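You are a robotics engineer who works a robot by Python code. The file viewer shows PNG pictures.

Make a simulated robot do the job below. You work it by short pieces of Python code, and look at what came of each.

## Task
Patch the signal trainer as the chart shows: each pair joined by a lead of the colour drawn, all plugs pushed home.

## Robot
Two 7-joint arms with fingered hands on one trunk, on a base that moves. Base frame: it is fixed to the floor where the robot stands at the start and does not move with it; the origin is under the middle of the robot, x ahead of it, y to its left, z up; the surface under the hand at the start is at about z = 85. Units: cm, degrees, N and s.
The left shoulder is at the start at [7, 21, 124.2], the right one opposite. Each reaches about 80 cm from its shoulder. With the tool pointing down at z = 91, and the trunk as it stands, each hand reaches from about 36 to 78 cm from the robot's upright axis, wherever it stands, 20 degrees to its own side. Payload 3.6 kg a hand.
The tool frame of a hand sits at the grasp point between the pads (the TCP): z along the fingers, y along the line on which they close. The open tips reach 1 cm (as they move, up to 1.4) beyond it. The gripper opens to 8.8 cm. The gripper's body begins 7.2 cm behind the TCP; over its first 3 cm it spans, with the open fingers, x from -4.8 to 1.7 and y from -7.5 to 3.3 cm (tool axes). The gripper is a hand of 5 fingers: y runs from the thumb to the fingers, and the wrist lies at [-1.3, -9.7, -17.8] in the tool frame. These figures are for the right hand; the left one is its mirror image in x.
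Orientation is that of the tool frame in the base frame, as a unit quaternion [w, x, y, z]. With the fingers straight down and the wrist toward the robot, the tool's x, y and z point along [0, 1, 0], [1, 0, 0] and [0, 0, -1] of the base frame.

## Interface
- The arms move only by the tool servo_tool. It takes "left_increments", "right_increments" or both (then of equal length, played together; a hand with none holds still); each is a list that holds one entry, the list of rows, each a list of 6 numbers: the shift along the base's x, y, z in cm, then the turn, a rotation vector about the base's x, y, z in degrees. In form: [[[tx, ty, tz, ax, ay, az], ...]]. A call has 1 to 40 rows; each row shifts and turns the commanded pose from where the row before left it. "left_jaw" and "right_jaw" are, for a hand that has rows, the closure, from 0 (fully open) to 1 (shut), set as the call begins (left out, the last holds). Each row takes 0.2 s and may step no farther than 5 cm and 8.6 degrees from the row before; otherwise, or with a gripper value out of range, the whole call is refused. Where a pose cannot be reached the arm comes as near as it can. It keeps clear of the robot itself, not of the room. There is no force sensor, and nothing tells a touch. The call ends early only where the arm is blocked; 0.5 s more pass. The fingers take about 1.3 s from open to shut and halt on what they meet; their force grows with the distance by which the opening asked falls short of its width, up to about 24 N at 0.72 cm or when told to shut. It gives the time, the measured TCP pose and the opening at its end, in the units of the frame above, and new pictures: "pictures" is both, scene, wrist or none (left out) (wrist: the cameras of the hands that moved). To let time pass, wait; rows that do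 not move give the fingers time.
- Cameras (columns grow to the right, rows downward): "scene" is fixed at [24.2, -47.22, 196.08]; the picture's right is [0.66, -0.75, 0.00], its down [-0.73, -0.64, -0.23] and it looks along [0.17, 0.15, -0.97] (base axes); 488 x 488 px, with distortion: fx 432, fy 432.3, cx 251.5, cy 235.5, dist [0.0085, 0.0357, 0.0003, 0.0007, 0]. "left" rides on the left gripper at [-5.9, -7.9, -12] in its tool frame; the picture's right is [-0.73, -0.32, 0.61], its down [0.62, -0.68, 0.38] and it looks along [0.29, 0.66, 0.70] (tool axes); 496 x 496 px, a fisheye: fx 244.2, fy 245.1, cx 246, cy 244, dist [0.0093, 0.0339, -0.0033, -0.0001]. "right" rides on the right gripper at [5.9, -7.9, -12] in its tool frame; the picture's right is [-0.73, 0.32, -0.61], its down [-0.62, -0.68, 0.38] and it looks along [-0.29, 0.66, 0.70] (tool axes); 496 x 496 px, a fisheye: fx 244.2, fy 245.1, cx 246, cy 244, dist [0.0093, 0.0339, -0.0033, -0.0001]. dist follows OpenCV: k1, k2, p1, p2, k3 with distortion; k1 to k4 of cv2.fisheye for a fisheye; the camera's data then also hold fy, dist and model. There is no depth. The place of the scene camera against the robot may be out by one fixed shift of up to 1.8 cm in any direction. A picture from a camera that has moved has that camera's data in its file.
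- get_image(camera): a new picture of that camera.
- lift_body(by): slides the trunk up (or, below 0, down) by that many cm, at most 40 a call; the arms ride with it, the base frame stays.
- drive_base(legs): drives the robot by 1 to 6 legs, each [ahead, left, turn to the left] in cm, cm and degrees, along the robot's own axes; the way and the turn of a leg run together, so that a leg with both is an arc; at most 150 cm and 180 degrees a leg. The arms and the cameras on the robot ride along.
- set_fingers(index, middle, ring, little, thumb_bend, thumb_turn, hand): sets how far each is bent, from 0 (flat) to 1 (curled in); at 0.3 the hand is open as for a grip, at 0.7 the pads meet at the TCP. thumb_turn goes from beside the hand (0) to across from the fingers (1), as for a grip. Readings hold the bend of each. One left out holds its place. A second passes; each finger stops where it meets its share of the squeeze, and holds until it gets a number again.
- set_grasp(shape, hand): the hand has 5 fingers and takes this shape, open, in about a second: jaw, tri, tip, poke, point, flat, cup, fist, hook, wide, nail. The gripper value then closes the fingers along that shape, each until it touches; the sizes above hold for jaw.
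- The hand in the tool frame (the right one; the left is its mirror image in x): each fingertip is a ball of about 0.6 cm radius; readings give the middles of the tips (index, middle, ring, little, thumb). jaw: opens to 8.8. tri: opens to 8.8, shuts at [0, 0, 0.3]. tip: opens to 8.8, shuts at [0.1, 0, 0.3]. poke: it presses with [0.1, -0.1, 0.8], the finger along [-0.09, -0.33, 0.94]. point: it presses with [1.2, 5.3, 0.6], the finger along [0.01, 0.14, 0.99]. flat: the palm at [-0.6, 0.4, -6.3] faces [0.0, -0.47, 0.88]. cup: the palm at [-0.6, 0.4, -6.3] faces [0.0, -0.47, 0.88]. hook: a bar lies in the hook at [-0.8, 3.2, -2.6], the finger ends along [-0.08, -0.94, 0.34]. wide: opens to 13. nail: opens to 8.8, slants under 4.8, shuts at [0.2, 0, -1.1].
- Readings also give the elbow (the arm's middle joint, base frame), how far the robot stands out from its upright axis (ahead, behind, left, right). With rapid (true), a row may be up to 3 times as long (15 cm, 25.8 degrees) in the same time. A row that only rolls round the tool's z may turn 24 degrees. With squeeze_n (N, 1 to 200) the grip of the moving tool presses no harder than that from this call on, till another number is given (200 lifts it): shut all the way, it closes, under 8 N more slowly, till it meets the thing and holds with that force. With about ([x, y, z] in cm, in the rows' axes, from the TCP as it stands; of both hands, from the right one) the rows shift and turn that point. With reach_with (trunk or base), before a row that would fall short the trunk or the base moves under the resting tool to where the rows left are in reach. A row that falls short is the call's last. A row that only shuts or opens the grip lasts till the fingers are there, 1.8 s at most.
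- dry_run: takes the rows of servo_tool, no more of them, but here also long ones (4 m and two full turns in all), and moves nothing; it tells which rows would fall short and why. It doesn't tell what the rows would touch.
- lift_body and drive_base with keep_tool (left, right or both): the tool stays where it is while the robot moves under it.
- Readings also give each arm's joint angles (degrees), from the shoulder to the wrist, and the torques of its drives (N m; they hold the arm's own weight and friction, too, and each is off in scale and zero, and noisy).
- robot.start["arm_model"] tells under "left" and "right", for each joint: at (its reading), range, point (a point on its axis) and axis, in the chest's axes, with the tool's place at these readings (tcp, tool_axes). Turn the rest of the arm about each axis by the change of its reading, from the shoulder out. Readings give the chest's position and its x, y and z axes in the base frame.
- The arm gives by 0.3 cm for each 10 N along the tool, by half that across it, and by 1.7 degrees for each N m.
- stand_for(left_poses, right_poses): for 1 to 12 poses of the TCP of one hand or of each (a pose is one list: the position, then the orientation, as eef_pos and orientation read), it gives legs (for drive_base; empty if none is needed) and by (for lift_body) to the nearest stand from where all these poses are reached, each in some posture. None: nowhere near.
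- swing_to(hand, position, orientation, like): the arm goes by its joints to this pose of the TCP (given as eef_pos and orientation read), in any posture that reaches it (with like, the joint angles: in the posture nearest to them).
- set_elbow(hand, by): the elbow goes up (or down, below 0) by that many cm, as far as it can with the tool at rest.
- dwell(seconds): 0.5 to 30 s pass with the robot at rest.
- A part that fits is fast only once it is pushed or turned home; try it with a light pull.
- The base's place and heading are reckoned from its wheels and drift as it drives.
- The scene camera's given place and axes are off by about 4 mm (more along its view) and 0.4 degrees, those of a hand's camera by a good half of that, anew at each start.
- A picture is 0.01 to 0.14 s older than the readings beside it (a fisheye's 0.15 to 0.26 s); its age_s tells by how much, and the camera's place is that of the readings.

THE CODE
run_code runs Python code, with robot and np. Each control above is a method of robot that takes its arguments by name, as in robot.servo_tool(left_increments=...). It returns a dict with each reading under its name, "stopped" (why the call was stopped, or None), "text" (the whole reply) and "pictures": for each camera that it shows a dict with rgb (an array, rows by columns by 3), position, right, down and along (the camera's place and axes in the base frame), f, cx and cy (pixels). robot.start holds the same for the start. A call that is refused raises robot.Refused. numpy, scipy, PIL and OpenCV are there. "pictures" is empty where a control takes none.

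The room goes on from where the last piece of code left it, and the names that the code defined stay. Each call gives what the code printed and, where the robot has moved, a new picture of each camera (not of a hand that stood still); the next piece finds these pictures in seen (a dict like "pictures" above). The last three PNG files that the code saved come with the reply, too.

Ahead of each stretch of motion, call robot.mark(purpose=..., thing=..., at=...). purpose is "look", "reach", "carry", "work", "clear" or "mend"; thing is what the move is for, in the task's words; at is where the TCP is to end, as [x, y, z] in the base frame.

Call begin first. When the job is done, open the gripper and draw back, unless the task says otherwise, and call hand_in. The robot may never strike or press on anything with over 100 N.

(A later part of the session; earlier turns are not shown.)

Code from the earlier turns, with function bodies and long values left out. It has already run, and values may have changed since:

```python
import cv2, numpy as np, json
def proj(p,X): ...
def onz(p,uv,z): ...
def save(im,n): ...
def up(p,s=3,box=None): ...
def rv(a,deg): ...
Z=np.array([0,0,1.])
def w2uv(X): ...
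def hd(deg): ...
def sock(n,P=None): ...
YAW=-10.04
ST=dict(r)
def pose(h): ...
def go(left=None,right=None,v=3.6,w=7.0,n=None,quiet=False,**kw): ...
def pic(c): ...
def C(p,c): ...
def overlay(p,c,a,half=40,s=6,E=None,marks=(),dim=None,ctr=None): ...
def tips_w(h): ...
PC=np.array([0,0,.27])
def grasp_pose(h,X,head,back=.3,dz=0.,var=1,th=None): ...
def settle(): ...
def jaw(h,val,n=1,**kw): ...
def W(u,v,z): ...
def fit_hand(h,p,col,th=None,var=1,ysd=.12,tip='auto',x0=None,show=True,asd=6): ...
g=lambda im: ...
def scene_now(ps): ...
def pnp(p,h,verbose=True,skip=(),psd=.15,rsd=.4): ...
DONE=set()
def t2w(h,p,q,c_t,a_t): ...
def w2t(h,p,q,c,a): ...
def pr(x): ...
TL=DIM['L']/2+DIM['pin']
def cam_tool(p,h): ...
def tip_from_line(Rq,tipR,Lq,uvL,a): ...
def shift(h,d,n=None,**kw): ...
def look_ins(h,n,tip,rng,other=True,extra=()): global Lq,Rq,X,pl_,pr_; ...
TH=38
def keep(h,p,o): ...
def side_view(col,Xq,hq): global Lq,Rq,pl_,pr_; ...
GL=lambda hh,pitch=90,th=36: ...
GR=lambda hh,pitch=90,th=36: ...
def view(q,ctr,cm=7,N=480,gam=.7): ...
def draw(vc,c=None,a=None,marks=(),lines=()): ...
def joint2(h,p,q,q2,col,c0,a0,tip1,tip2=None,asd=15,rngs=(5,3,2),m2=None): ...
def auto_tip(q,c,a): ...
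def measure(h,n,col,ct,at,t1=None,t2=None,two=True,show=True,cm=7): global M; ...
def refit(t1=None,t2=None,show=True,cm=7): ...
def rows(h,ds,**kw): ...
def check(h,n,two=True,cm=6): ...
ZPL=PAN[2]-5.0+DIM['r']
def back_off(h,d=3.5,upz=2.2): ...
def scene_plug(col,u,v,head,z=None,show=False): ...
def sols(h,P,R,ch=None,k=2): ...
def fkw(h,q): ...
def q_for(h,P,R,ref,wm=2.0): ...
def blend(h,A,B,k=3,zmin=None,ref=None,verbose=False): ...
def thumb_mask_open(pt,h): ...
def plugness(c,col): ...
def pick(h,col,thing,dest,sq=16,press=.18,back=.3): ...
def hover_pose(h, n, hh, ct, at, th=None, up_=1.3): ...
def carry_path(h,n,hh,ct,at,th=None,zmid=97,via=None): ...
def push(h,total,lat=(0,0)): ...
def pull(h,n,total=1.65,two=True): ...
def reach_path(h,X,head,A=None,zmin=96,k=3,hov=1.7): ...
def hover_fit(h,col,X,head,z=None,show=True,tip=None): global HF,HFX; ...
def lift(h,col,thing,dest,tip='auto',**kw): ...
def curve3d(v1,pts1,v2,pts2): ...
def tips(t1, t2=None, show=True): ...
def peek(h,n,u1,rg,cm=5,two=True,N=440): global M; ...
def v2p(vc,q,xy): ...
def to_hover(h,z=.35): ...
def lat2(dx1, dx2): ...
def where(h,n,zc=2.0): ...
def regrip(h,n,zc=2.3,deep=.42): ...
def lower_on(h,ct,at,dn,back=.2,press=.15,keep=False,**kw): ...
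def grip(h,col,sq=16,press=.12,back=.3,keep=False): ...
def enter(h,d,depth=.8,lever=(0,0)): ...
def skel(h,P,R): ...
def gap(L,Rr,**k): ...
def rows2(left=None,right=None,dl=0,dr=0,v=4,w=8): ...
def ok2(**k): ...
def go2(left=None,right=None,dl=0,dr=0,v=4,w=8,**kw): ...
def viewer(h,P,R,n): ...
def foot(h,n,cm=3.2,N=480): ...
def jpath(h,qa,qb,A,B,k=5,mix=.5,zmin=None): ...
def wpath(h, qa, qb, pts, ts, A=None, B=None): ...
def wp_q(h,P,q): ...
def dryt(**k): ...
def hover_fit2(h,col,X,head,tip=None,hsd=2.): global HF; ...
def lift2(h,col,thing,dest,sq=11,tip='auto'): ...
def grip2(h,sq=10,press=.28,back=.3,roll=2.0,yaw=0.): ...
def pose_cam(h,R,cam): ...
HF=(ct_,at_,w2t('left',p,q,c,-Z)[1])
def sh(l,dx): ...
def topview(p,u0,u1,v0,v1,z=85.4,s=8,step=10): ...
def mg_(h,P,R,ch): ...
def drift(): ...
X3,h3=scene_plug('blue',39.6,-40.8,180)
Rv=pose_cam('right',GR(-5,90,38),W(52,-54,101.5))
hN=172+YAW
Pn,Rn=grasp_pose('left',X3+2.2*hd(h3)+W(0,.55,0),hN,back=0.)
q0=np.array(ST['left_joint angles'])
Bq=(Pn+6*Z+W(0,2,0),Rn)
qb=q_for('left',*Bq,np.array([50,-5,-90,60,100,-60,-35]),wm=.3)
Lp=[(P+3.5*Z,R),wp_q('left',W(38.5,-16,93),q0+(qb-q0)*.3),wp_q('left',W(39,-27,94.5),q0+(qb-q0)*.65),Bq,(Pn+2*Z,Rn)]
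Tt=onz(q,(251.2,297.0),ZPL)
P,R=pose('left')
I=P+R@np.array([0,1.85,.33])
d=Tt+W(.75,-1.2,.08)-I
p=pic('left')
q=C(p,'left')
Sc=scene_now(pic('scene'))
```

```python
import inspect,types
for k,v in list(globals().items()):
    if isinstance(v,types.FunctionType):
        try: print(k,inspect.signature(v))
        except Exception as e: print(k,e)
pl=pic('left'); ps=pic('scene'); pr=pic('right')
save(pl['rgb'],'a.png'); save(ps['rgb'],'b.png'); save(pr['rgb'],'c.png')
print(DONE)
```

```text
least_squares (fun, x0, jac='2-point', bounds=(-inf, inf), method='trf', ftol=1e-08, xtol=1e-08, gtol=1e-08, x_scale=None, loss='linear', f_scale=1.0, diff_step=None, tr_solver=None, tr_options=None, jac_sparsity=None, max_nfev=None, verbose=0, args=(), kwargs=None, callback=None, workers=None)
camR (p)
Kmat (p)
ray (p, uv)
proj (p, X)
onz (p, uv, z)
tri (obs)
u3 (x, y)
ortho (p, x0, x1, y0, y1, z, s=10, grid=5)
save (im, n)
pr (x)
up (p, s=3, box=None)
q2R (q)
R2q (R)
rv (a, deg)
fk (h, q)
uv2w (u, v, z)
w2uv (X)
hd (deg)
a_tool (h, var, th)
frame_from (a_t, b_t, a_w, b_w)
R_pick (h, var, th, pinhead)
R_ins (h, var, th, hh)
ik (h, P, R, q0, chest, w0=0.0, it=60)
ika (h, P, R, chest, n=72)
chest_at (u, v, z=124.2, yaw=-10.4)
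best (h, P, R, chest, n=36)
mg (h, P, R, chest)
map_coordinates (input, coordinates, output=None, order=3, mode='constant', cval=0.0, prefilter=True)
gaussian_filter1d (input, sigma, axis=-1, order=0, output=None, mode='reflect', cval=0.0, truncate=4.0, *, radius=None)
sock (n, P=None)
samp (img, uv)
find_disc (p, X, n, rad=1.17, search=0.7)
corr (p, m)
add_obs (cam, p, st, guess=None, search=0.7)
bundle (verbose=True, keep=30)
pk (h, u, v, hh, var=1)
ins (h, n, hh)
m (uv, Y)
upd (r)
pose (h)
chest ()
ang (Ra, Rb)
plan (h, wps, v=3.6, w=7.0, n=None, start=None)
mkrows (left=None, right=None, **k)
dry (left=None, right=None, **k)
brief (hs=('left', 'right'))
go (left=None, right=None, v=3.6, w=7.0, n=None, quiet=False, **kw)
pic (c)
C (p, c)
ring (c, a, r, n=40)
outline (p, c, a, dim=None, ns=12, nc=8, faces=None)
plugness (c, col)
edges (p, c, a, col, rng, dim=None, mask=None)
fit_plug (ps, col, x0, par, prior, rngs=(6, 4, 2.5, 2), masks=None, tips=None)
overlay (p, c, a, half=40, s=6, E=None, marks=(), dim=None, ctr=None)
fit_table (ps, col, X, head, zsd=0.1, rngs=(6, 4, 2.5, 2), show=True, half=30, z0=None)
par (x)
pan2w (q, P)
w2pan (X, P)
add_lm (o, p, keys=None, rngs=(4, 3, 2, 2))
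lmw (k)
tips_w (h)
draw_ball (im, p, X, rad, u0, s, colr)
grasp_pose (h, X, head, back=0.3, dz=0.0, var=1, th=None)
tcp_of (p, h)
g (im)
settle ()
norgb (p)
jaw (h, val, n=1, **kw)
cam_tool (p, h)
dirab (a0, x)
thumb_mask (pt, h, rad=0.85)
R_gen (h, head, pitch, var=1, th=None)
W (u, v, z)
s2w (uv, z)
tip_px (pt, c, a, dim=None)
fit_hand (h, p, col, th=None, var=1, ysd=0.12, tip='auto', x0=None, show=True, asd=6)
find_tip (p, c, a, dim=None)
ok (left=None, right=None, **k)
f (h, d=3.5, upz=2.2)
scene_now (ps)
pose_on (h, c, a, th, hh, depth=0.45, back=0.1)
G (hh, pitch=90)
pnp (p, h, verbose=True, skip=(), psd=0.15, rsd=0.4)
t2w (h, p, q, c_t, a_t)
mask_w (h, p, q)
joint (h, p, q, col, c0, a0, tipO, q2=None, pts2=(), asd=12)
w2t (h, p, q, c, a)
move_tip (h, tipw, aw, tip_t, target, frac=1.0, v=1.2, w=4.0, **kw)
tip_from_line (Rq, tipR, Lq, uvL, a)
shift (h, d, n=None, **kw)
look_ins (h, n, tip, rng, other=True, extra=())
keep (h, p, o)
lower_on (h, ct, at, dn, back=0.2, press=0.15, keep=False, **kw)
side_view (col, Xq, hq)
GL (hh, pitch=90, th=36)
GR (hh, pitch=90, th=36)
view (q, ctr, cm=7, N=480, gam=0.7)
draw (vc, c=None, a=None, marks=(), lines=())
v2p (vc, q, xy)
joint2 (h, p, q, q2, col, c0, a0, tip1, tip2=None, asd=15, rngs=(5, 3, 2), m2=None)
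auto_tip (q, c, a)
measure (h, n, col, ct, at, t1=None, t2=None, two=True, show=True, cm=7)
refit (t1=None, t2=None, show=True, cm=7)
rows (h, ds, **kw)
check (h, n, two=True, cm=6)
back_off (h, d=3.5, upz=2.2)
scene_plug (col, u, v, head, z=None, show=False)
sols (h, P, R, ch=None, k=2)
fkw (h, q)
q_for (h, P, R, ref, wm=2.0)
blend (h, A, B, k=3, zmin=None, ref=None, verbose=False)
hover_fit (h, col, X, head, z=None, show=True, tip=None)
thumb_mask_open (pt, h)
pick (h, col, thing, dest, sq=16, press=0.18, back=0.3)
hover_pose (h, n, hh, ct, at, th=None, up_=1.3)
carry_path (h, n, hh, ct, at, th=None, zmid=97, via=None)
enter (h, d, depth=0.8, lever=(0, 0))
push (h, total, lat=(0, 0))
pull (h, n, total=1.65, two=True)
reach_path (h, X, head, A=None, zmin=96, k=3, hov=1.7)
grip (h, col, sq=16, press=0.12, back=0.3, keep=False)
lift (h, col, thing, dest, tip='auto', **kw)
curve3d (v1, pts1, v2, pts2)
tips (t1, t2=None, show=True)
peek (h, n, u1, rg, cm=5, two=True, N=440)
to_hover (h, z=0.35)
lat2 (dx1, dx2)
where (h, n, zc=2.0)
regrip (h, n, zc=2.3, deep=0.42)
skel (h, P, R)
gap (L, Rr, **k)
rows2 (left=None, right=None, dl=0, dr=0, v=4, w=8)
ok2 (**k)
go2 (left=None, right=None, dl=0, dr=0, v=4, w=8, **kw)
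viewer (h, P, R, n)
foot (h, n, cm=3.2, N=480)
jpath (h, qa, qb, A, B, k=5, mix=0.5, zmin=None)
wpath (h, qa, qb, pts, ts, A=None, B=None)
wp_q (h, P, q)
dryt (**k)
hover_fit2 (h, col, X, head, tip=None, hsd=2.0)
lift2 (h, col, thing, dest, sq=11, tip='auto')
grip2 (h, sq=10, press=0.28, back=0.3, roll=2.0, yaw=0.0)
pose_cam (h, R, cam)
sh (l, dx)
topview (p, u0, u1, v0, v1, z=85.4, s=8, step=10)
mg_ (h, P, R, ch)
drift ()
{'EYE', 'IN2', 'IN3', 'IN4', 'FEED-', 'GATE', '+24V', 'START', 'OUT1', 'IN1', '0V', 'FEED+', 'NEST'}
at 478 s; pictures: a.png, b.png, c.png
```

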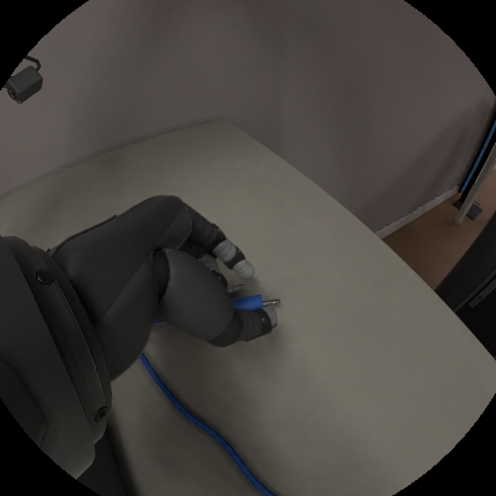

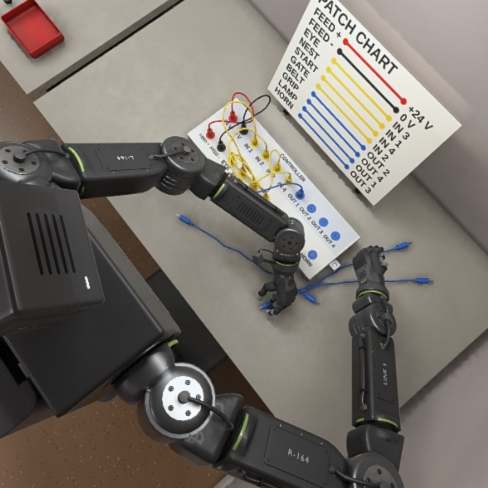

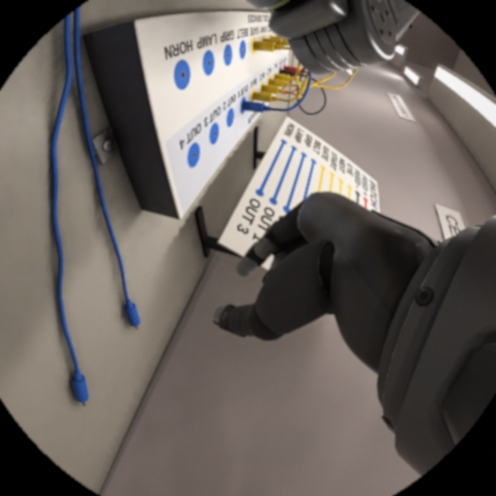

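```python
save(up(pl,6,(190,230,310,350)),'a.png')
save(up(ps,5,(230,240,350,340)),'b.png')
save(up(ps,4,(260,0,470,210)),'c.png')
print(pose('left'), w2uv(pose('left')[0]))
```

```text
(array([ 31.97, -44.95,  87.9 ]), array([[ 0.75, -0.31, -0.58],
       [-0.24, -0.95,  0.19],
       [-0.62, -0.  , -0.79]])) [ 39.32 -38.69  87.9 ]
at 478 s; pictures: a.png, b.png, c.png
```

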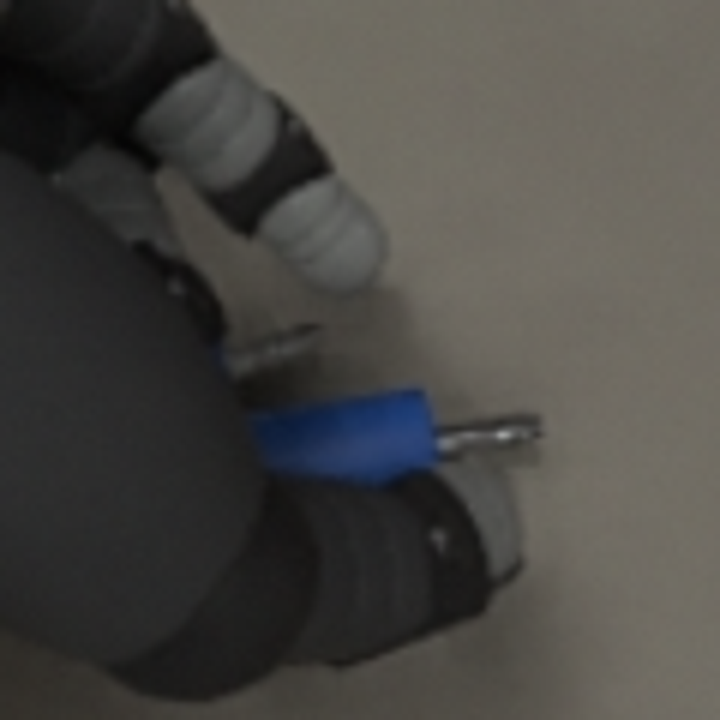

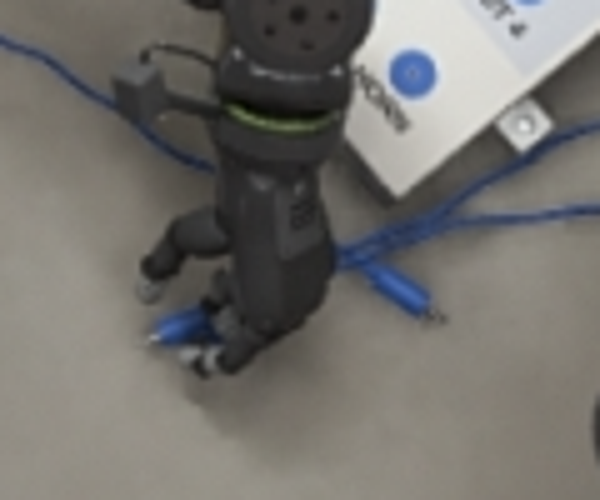

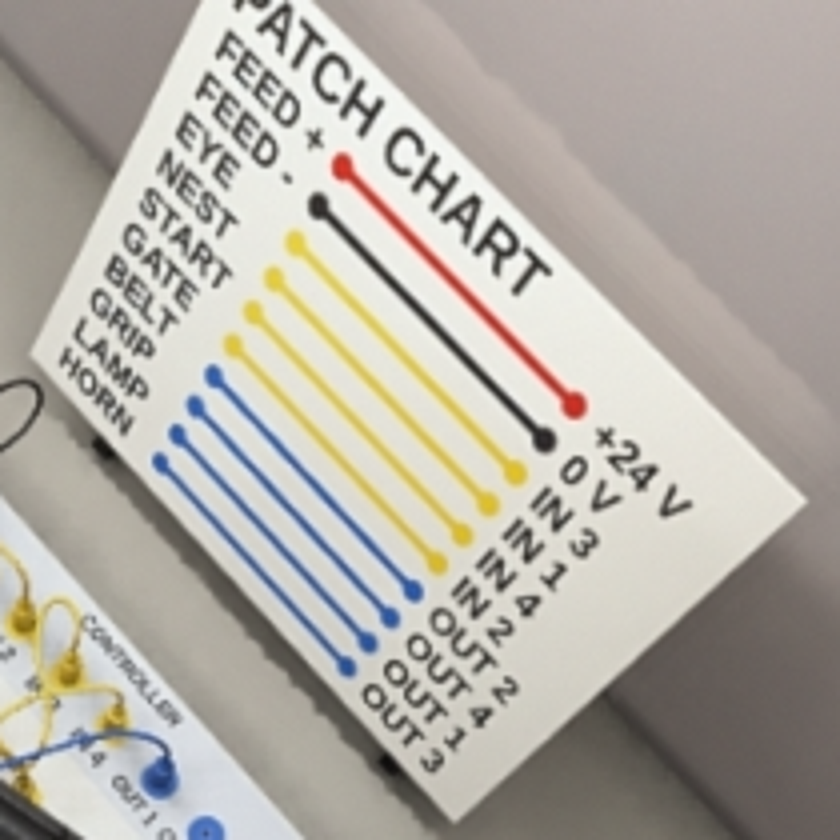

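```python
h='left'
q=C(pl,h)
t3=(190+543/6-.5,230+425/6-.5); b3=(190+432/6-.5,230+440/6-.5)
t4=(190+322/6-.5,230+330/6-.5); b4=(190+226/6-.5,230+366/6-.5)
for nm,t,b in (('B3',t3,b3),('B4',t4,b4)):
    T=onz(q,t,ZPL); B=onz(q,b,ZPL); d=w2uv(T-B); print(nm,w2uv(T),w2uv(B),np.linalg.norm(d),np.degrees(np.arctan2(d[1],d[0])))
print([w2uv(x) for x in tips_w(h)])
hover_fit(h,'blue',W(39.5,-38.8,ZPL),160+YAW,tip=t3)
save(topview(scene_now(pic('scene')),28,58,-55,-25,s=20,step=5),'b.png')
```

```text
B3 [ 37.35 -38.08  85.76] [ 38.62 -38.54  85.76] 1.3483067556239703 159.930895292233
B4 [ 39.07 -40.57  85.76] [ 40.35 -40.64  85.76] 1.2914617005551257 176.71493909397844
[array([ 38.76, -40.48,  87.53]), array([ 42.34, -38.82,  90.61]), array([ 43.97, -38.74,  90.35]), array([ 44.97, -38.72,  90.13]), array([ 39.33, -36.74,  87.61])]
plug [ 39.96 -38.97  85.73] head 161.7 tool [1.89 0.29 1.17] n 13 rms 0.11 tip [280.   300.33]
at 478 s; pictures: a.png, b.png
```

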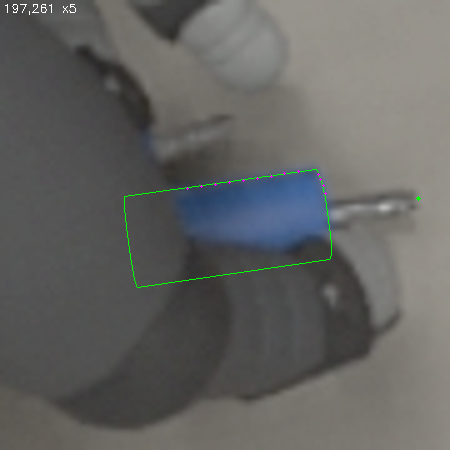

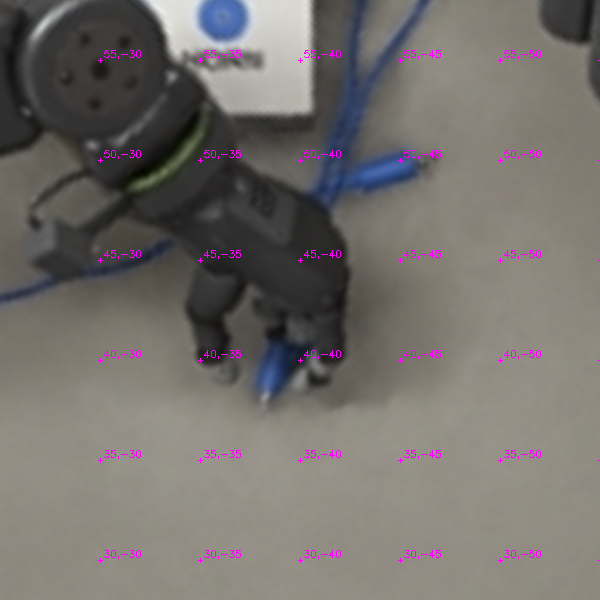

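```python
h='left'; X3=W(39.96,-38.97,85.73); H3=163+YAW
Pg,Rg=grasp_pose(h,X3,H3,back=.3,th=38)
y=Rg[:,1]; ax=np.cross(y,Z); ax/=np.linalg.norm(ax); Rg=rv(ax,1)@Rg
it=np.array(ST['left_fingertips'][0])
wp=[(W(38.35,-39.98,86.75)-Rg@it,Rg),(W(38.4,-40.0,85.88)-Rg@it,Rg),(W(39.2,-40.02,85.85)-Rg@it,Rg)]
Pf=X3-.3*hd(H3)-Rg@PC-.2*Rg[:,1]; Pf[2]=wp[-1][0][2]
wp.append((Pf,Rg))
print([w2uv(p) for p,_ in wp], w2uv(Pf+Rg@it), w2uv(Pg))
robot.mark(purpose='reach',thing='blue lead plug',at=[float(x) for x in Pf])
t0=np.array(ST['left_joint torques'])
go(left=wp,v=.6,w=5); settle()
print(np.array(ST['left_joint torques'])-t0,[w2uv(x) for x in tips_w(h)[[0,4]]])
pl=pic('left'); save(g(up(pl,6,(200,230,320,350))),'a.png')
save(topview(scene_now(pic('scene')),32,52,-50,-30,s=28,step=5),'b.png')
```

```text
[array([ 39.19, -38.3 ,  87.08]), array([ 39.24, -38.32,  86.21]), array([ 40.04, -38.34,  86.18]), array([ 40.47, -38.91,  86.18])] [ 39.63 -40.6   85.85] [ 40.41 -39.11  85.94]
left rows 8 err [0.12 0.05 0.06] 0.6 open 2.39 q [49.2, -15.6, -91.0, 36.3, 112.0, -72.5, -56.3]
[ 0.6  -0.89 -0.79  0.4  -0.11 -0.24  0.05] [array([ 39.72, -40.52,  85.92]), array([ 40.91, -36.93,  85.89])]
at 482 s; pictures: scene, left, a.png, b.png
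```

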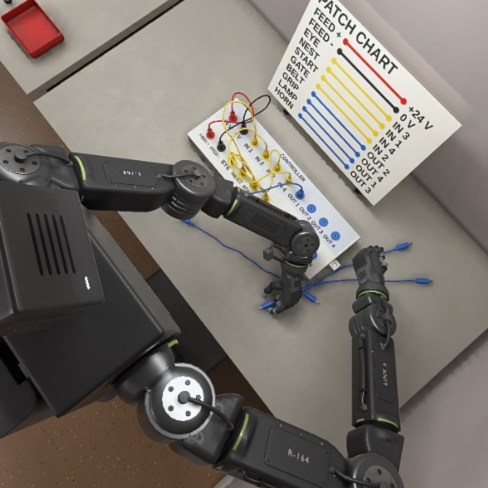

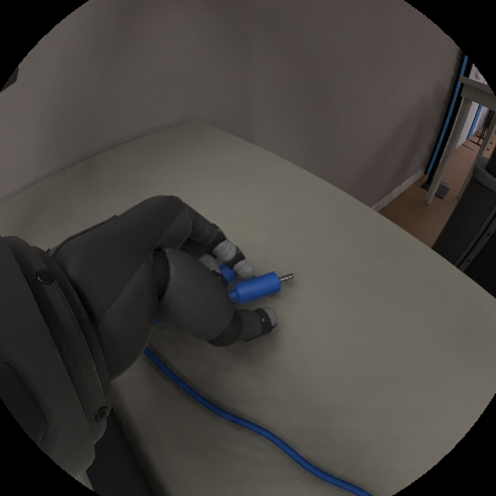

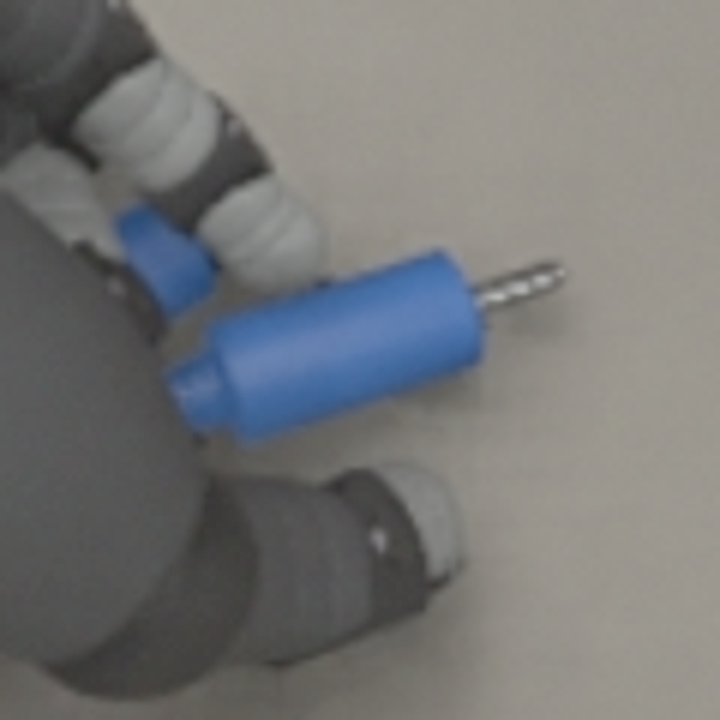

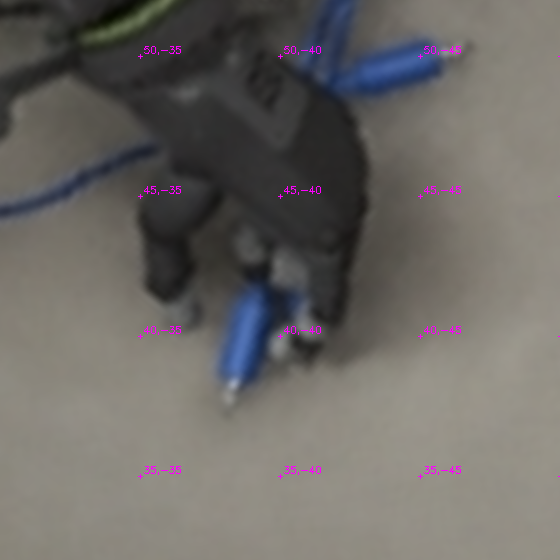

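```python
hover_fit('left','blue',W(39.9,-38.9,ZPL),163+YAW,tip=(200+566/6-.5,230+271/6-.5))
print(HF)
```

```text
plug [ 39.99 -38.84  85.85] head 164.0 tool [-0.13  0.31  0.38] n 34 rms 0.35 tip [293.83 274.67]
(array([-0.13,  0.31,  0.38]), array([-0.79,  0.02,  0.62]), array([ 0.62, -0.03,  0.79]))
at 482 s; pictures: a.png
```

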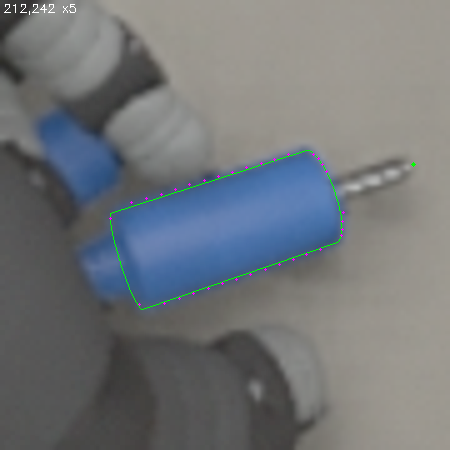

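```python
ct,at,dn=HF; HF=(ct-np.array([0,.22,0]),at,dn)
im=grip2('left',press=.36,back=.3,roll=0); save(im,'b.png')
```

```text
left rows 1 err [-0.13 -0.    0.13] 0.16 open 2.43 q [49.0, -16.7, -90.8, 34.1, 112.1, -73.0, -57.3]
dtq [-1.45 -0.43 -0.59 -0.82 -0.29  0.29 -0.17] z 86.01 y dip 0.023488551569226582
left open 0.59 tips [-0.47, 0.72, 0.36] [-0.16, -1.34, 0.31] bend [0.68, 0.99, 1.0, 1.0, 0.65, 1.0] None
open 0.59 dtq [-1.65 -1.46 -0.54 -0.93 -0.24  0.23 -0.15]
at 485 s; pictures: scene, left, b.png
```

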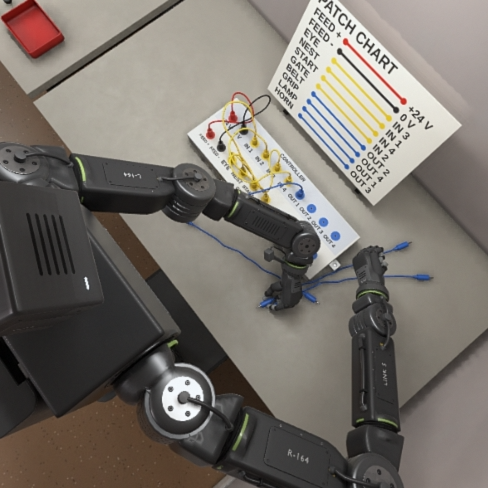

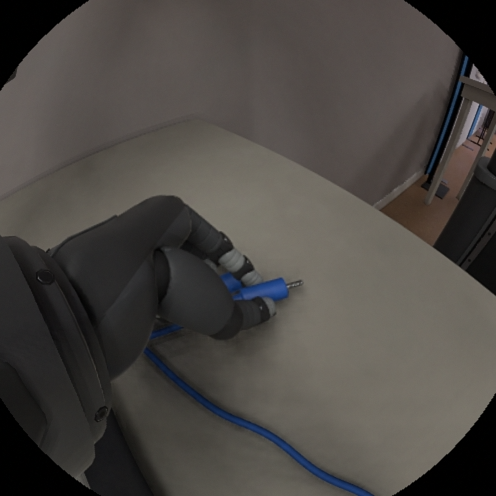

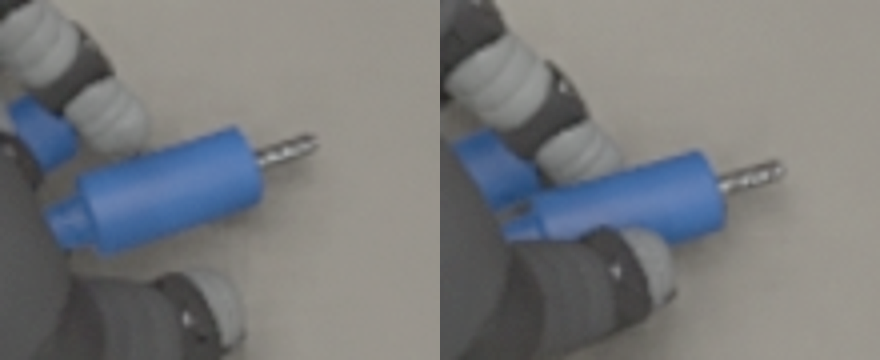

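```python
p=pic('left'); ct,at,xt,im=fit_hand('left',p,'blue',th=38,show=False,ysd=.4)
pt=cam_tool(p,'left'); im2=g(up(p,8,(220,250,320,340)))
for k,cx in ((0,(0,255,0)),(4,(255,0,0))):
    uv=proj(pt,np.array(ST['left_fingertips'][k])[None])[0]; cv2.circle(im2,(int((uv[0]+.5-220)*8),int((uv[1]+.5-250)*8)),int(.6/np.linalg.norm(np.array(ST['left_fingertips'][k])-pt['position'])*244*8),cx,1)
save(g(im),'a.png'); save(im2,'b.png')
P,R=pose('left'); print(w2uv(P+R@ct),[w2uv(x) for x in tips_w('left')[[0,4]]])
save(topview(scene_now(pic('scene')),32,52,-50,-30,s=28,step=5),'c.png')
```

```text
in hand c [-0.53 -0.54  0.02] a [-0.75 -0.01  0.66] dang [-3.69 -0.84] n 23 rms 0.14 | ahead 0.24, outward -0.54, y -0.54 sd [0.06 0.1  0.17 0.95 0.73] tip [302.26 281.74]
[ 40.24 -38.24  86.37] [array([ 39.71, -39.41,  86.1 ]), array([ 40.58, -37.53,  85.9 ])]
at 485 s; pictures: a.png, b.png, c.png
```

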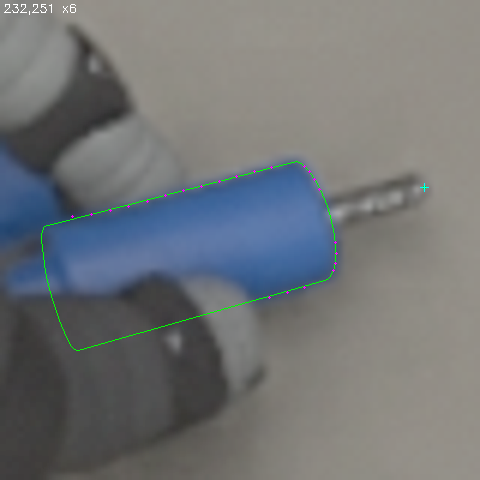

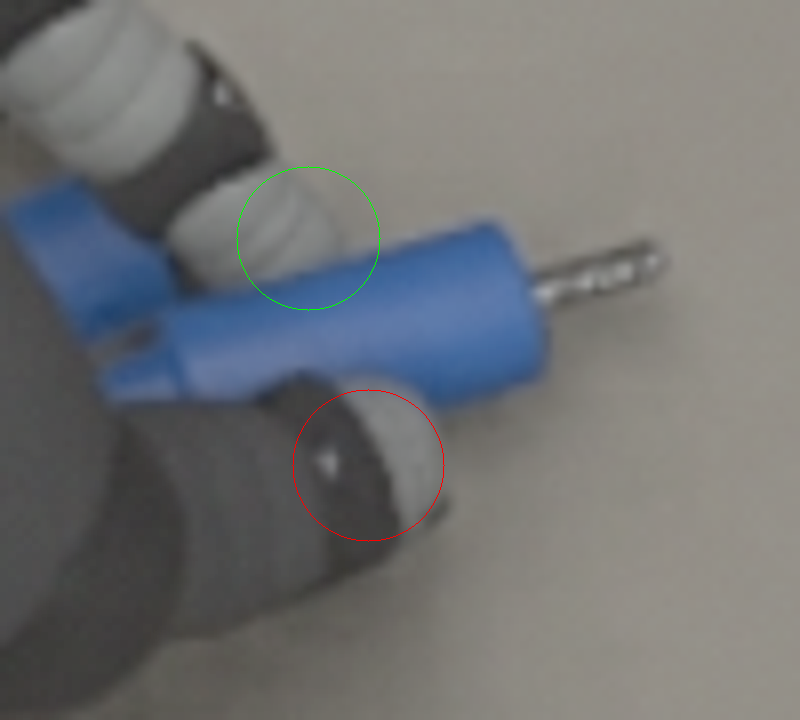

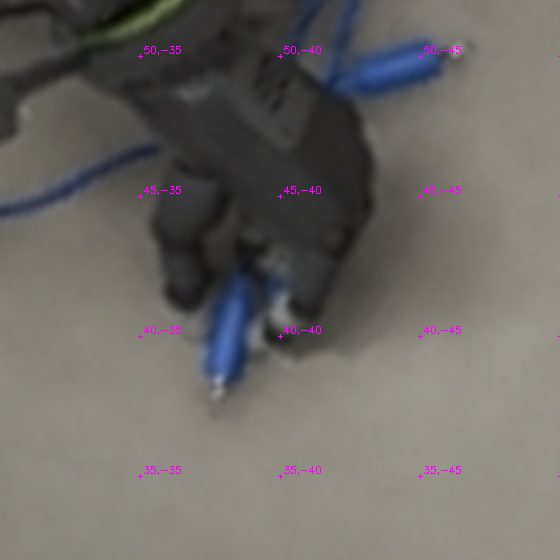

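```python
ct,at=lift2('left','blue','blue lead plug for OUT 4','OUT4',sq=12)
save(topview(scene_now(pic('scene')),30,85,-68,-20,s=14,step=5),'b.png')
print(TH)
```

```text
open 0.59 [-0.17, 0.79, 0.4] [-0.23, -1.3, 0.31]
in hand c [-0.32 -0.19  0.55] a [-0.77  0.1   0.63] dang [-1.08  5.9 ] n 24 rms 0.27 | ahead 0.40, outward 0.01, y -0.23 sd [0.05 0.1  0.16 0.95 0.66] tip [298.79 276.76]
38
at 486 s; pictures: scene, left, a.png, b.png
```

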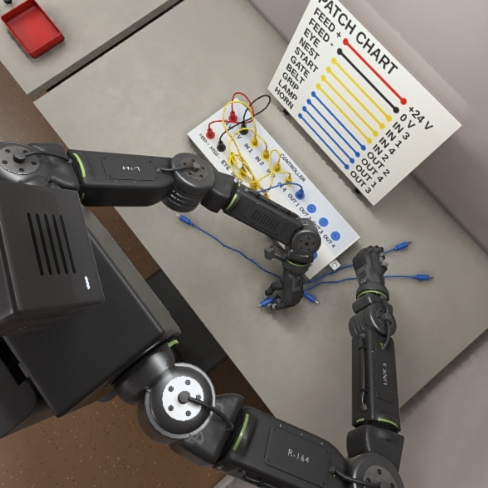

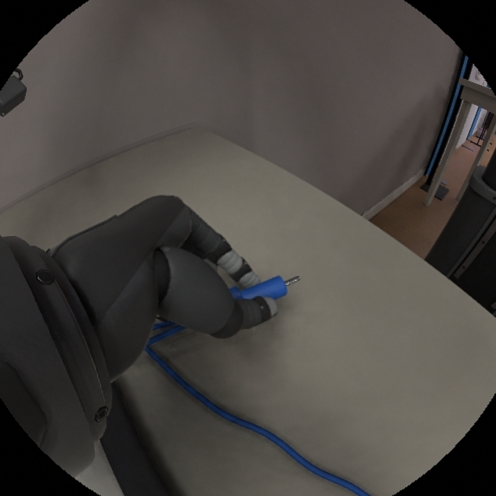

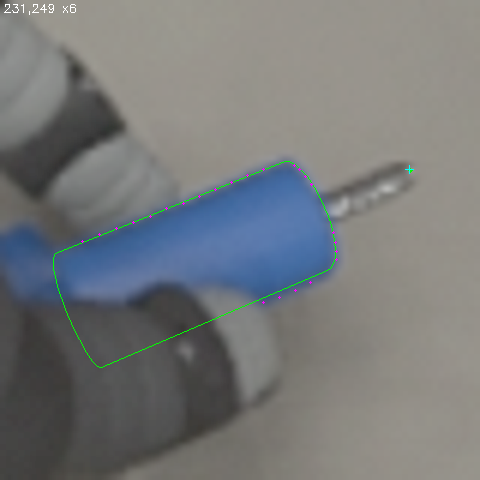

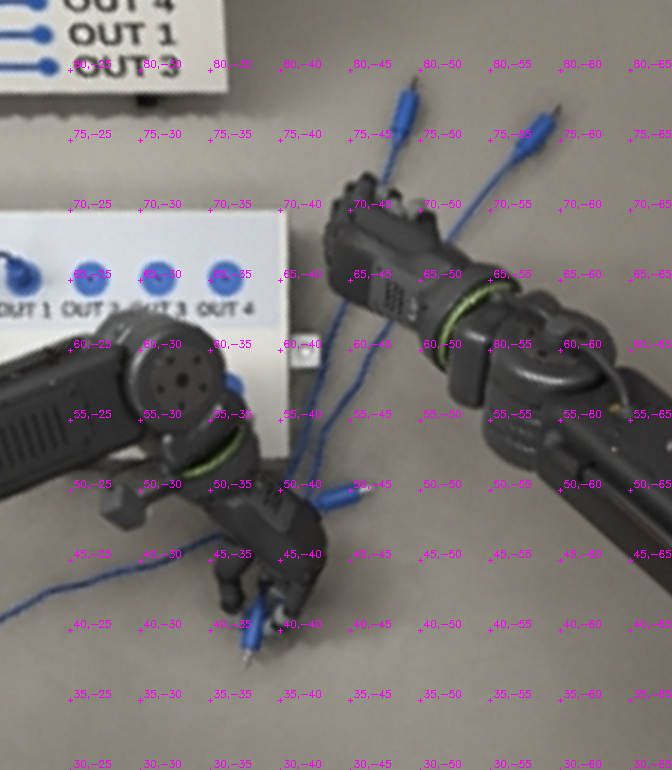

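```python
h='left'; n='OUT4'
print(ST['left_joint angles'], ST['chest_position'] if 'chest_position' in ST else [k for k in ST])
for hh in (-20,-10,0,10,20):
    B=hover_pose(h,n,hh,ct,at,38,1.1); print(hh,w2uv(B[0]),sols(h,*B), np.linalg.norm(skel(h,*B)[:,None]-skel('right',*pose('right'))[None],axis=-1).min().round(1))
viewer('right',*pose('right'),'OUT4'); viewer('right',*pose('right'),'OUT3'); viewer('right',*pose('right'),'OUT2')
print([w2uv(x) for x in tips_w('right')])
```

```text
[50.7, -13.2, -90.4, 42.6, 111.4, -72.3, -51.8] ['stopped', 'text', 'time_s', 'left_eef_pos', 'left_orientation', 'left_opening', 'left_shape', 'left_bend', 'left_fingertips', 'left_joint angles', 'left_joint torques', 'left_elbow', 'right_eef_pos', 'right_orientation', 'right_opening', 'right_shape', 'right_bend', 'right_fingertips', 'right_joint angles', 'right_joint torques', 'right_elbow', 'trunk travel left (down, up)', 'robot x, y, heading', 'stands out', 'chest position', 'chest axes', 'pictures', "left joints allow a turn about the tool's z of", "right joints allow a turn about the tool's z of", 'taken', 'right hand out of reach, approached as far as the arm can']
-20 [ 63.5  -36.16  94.56] [[54, 12, -87, 80, 39, -20, -46, 35], [35, 7, -61, 80, -134, 33, 101, 30]] 9.1
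-10 [ 63.47 -36.2   94.56] [[54, 11, -90, 83, 12, -27, -14, 34], [24, -1, -48, 83, -155, 39, 107, 9]] 8.5
0 [ 63.45 -36.25  94.56] [[54, 8, -92, 83, 0, -38, 3, 31], [8, -23, -24, 83, -173, 43, 88, -9]] 8.0
10 [ 63.44 -36.3   94.56] [[48, 4, -86, 82, -7, -49, 4, 27], [15, -13, -41, 82, 168, 42, 129, -4]] 7.4
20 [ 63.43 -36.35  94.56] [[49, -1, -88, 78, -10, -58, 13, 22], [20, -11, -51, 78, 154, 48, 155, 10]] 7.0
right px [204. 153.] dist 24 az 56 el 28 cam [ 51.93 -54.1  101.32] [[56, 68, -87, 102, 59, -4, -54, 42], [56, 68, -87, 102, -121, 4, 126, 42]]
right px [223. 132.] dist 28 az 62 el 24 cam [ 51.93 -54.1  101.32] [[56, 68, -87, 102, 59, -4, -54, 42], [56, 68, -87, 102, -121, 4, 126, 42]]
right px [238. 116.] dist 31 az 66 el 21 cam [ 51.93 -54.1  101.32] [[56, 68, -87, 102, 59, -4, -54, 42], [56, 68, -87, 102, -121, 4, 126, 42]]
[array([ 66.32, -45.27,  97.99]), array([ 63.01, -47.18, 101.23]), array([ 63.35, -47.53, 102.74]), array([ 63.42, -47.61, 103.81]), array([ 65.84, -48.94,  98.04])]
at 486 s; pictures: none, as the robot has not moved
```

```python
hh=-5
B=hover_pose(h,n,hh,ct,at,38,1.1); P,R=pose(h); qa=np.array(ST['left_joint angles']); qb=np.array([54,9,-91,83,5,-32,-5.])
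pts=[W(41.5,-38,92.5),W(46.5,-37.5,97),W(54,-37,98.5),W(61,-36.5,97)]; ts=[.1,.35,.65,.92]
L=[wp_q(h,p_,qa+(qb-qa)*t) for p_,t in zip(pts,ts)]+[B]
for p_,R_ in L:
    a=w2uv(R_@at); print(w2uv(p_),'pin head %.0f dip %.0f'%(np.degrees(np.arctan2(a[1],a[0])),np.degrees(np.arcsin(-a[2]))),'y',w2uv(R_[:,1]),'tip z %.1f'%(p_+R_@(ct+TL*at))[2])
Pr,Rr=pose('right'); RR=[(Pr+W(1,-1.5,2.5),Rr)]
print(ST['stands out']); viewer('right',*RR[0],'OUT4')
ok2(left=L,right=RR,v=3.6,w=8)
```

```text
[ 41.5 -38.   92.5] pin head 159 dip 17 y [-0.46 -0.89  0.  ] tip z 91.3
[ 46.5 -37.5  97. ] pin head 155 dip 47 y [-0.45 -0.88 -0.11] tip z 94.4
[ 54.  -37.   98.5] pin head 174 dip 71 y [-0.27 -0.96 -0.05] tip z 95.2
[ 61.  -36.5  97. ] pin head -116 dip 83 y [-0.14 -0.99  0.02] tip z 93.6
[ 63.46 -36.22  94.56] pin head -85 dip 84 y [-0.09 -1.    0.  ] tip z 91.2
[56.5, 26.7, 27.2, 55.2]
right px [188. 134.] dist 26 az 61 el 32 cam [ 52.93 -55.6  103.82] [[60, 70, -89, 102, 91, -7, -84, 42], [60, 70, -89, 102, -89, 7, 96, 42]]
rows 15 gap [15, 17, 17, 17, 18, 17, 17, 16, 16, 16, 15, 14, 12, 11, 11, 11]
every row is in reach
at 486 s; pictures: scene
```

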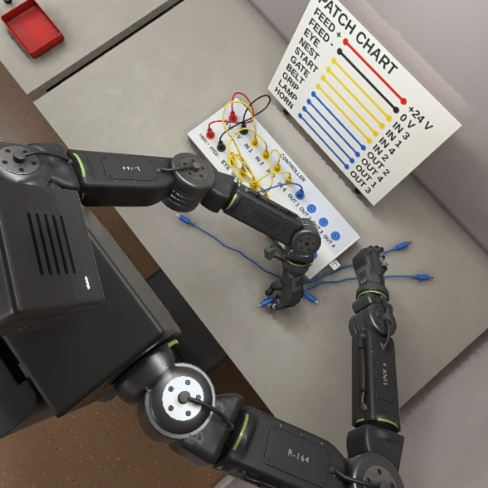

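```python
RR=[(Pr+W(1.5,-.3,3),Rr)]
robot.mark(purpose='carry',thing='blue lead plug for OUT 4',at=[float(x) for x in B[0]])
go2(left=L,right=RR,v=3.6,w=8); print(ST['stands out'])
ct,at=measure(h,n,'blue',ct,at)
save(topview(scene_now(pic('scene')),30,85,-68,-20,s=14,step=5),'b.png')
```

```text
left rows 15 err [ 0.21  0.08 -0.02] 0.33 open 0.67 q [50.2, 10.0, -86.1, 83.8, 6.7, -33.0, -11.6]
right rows 15 err [-0.21  0.18 -0.17] 0.0 open 2.32 q [78.0, 67.6, -109.7, 104.0, 9.9, -2.6, 3.0]
[57.7, 26.7, 29.4, 55.5]
OUT4 tip-socket [-0.16  1.08  1.1 ] axis [-0.04  0.06 -1.  ] tilt 4 | tool [-0.35 -0.37  0.26] [-0.81 -0.06  0.58] n 32 rms 0.31 socks 6 6 open 0.67 tq [11.88, -2.53, 6.47, 3.04, -0.39, 0.69, -0.01] t 490.0
at 490 s; pictures: scene, right, left, a.png, b.png
```

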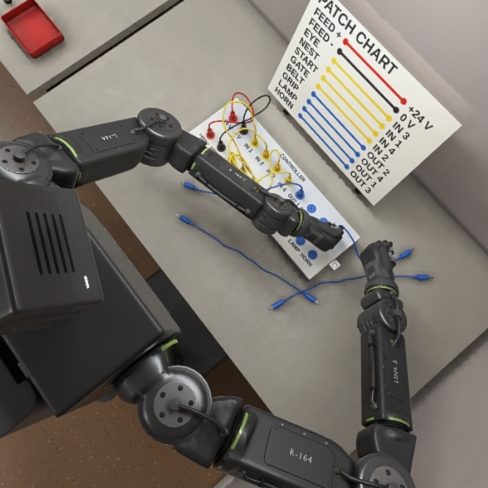

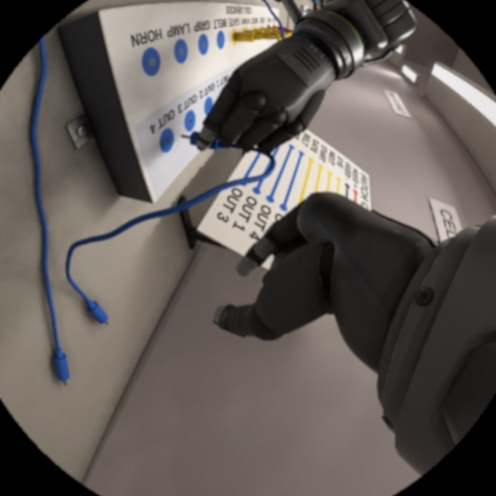

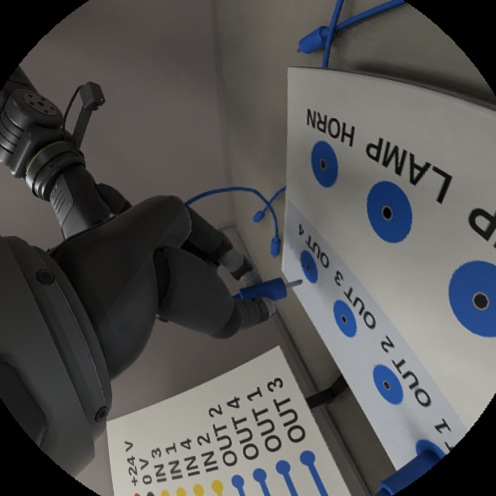

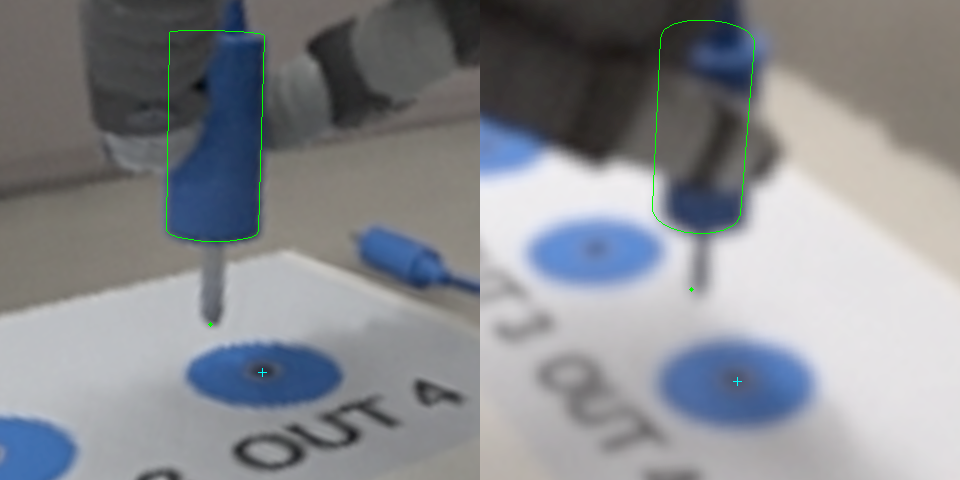

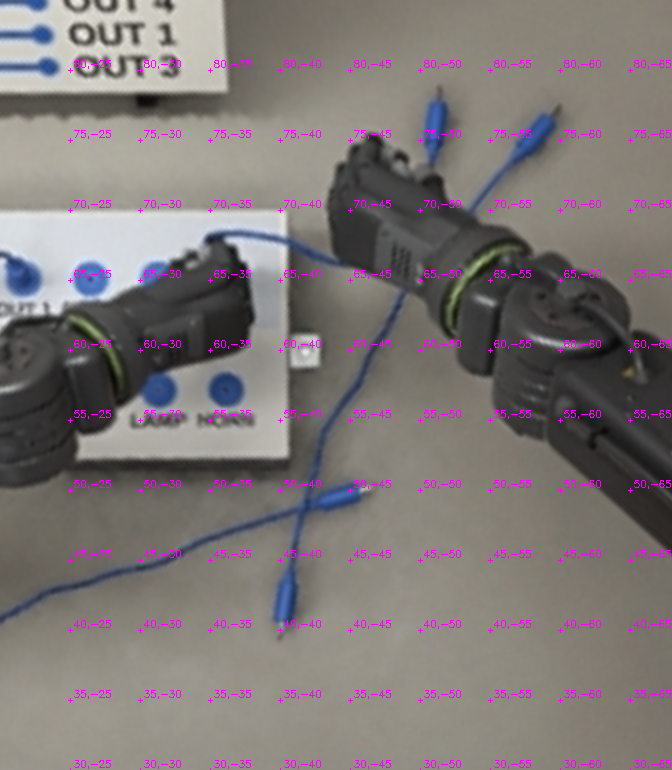

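```python
tips((211,324),(699,294))
to_hover(h,.3); peek(h,n,M['t1'],M['rg'])
```

```text
tip-socket [-0.07  1.    1.05] range 16.34 [301.89 280.86]
OUT4 tip-socket [-0.04 -0.01  0.53] socks 5 6 open 0.73 tq [12.06, -3.66, 6.28, 3.36, -0.34, 0.71, 0.03] t 491.3
at 491 s; pictures: scene, left, a.png
```

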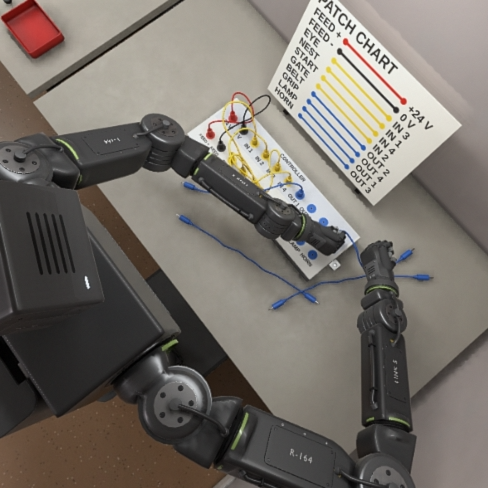

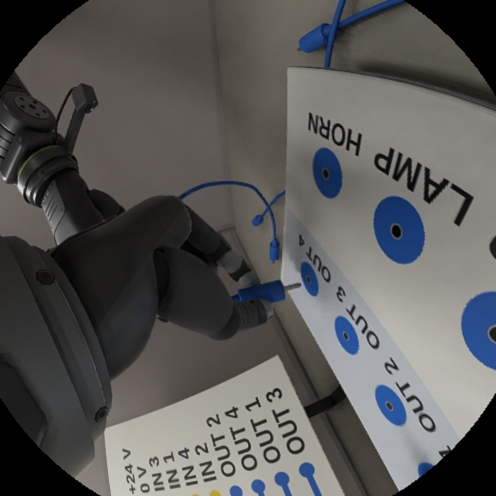

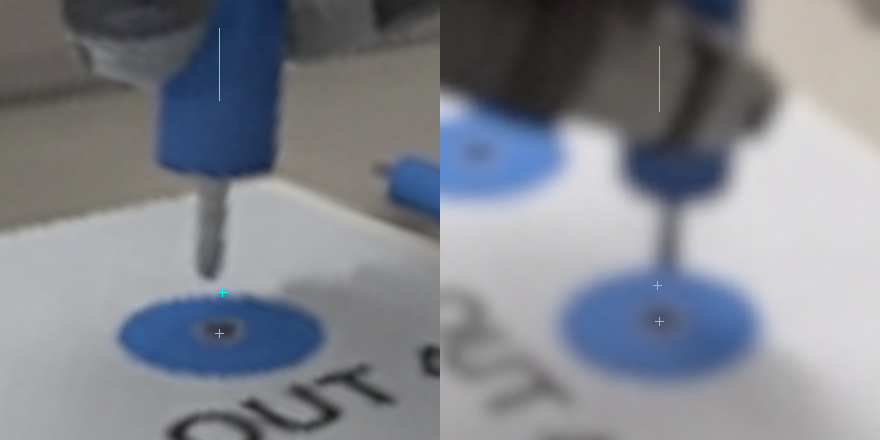

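```python
robot.mark(purpose='work',thing='blue plug into OUT 4',at=[float(x) for x in sock(n)+[0,0,1.9]])
enter(h,np.r_[lat2(-12,8),-.62],depth=.85); save(check(h,n),'a.png')
```

```text
corr uv [-0.15 -0.07]
OUT4 open 0.52 tq [9.2, -1.52, 3.95, 0.8, 0.16, -0.21, 0.1] z 92.5 t 492.8
at 493 s; pictures: scene, left, a.png
```

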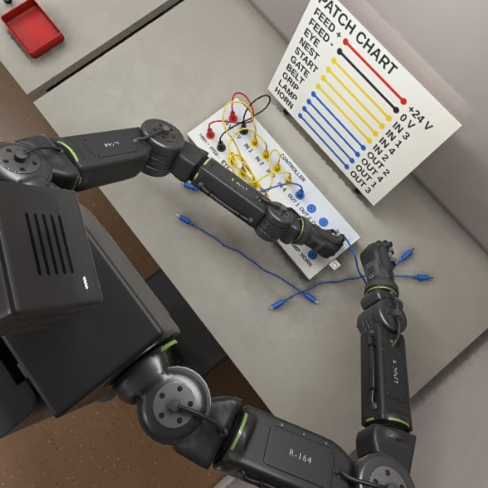

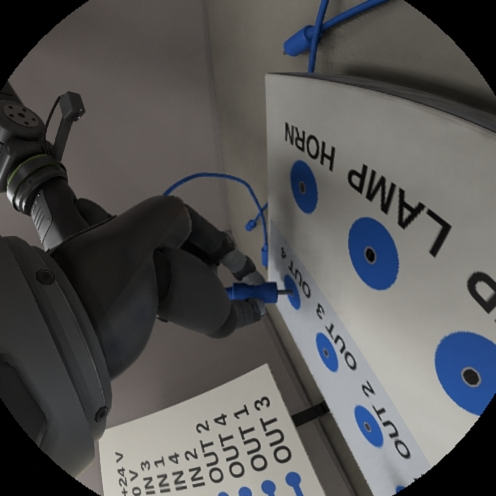

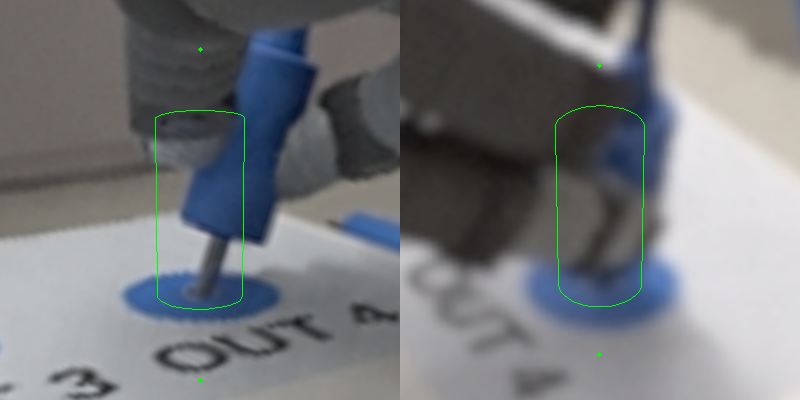

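```python
print(ST['left_fingertips'][0],ST['left_fingertips'][4],ST['left_bend'])
S=sock(n); p=pic(h); q,ob=pnp(p,h,psd=.4,verbose=False,skip=(n,))
for k in (0,4): print(w2uv(t2w(h,p,q,np.array(ST['left_fingertips'][k]),Z)[0]-S))
a0=W(0,.35,-.93); a0/=np.linalg.norm(a0); c0=S-a0*(TL-.4)
ct2,at2=w2t(h,p,q,c0,a0)
measure(h,n,'blue',ct2,at2,t1=False,cm=5)
print(w2uv(M['v1']['right']),w2uv(M['v2']['right']))
```

```text
[-0.56, 0.57, 0.29] [0.45, -0.83, 0.2] [0.7, 1.0, 1.0, 1.0, 0.66, 1.0]
[-0.56 -1.32  1.76]
[0.11 0.02 2.6 ]
OUT4 tip-socket [ 0.08  0.01 -0.3 ] axis [ 0.1   0.27 -0.96] tilt 17 | tool [ 0.11 -0.05  0.17] [-0.71 -0.28  0.65] n 24 rms 0.47 socks 5 5 open 0.52 tq [9.2, -1.52, 3.95, 0.8, 0.16, -0.21, 0.1] t 492.8
[-0.56 -0.83  0.  ] [ 0.85 -0.53  0.  ]
at 493 s; pictures: a.png
```

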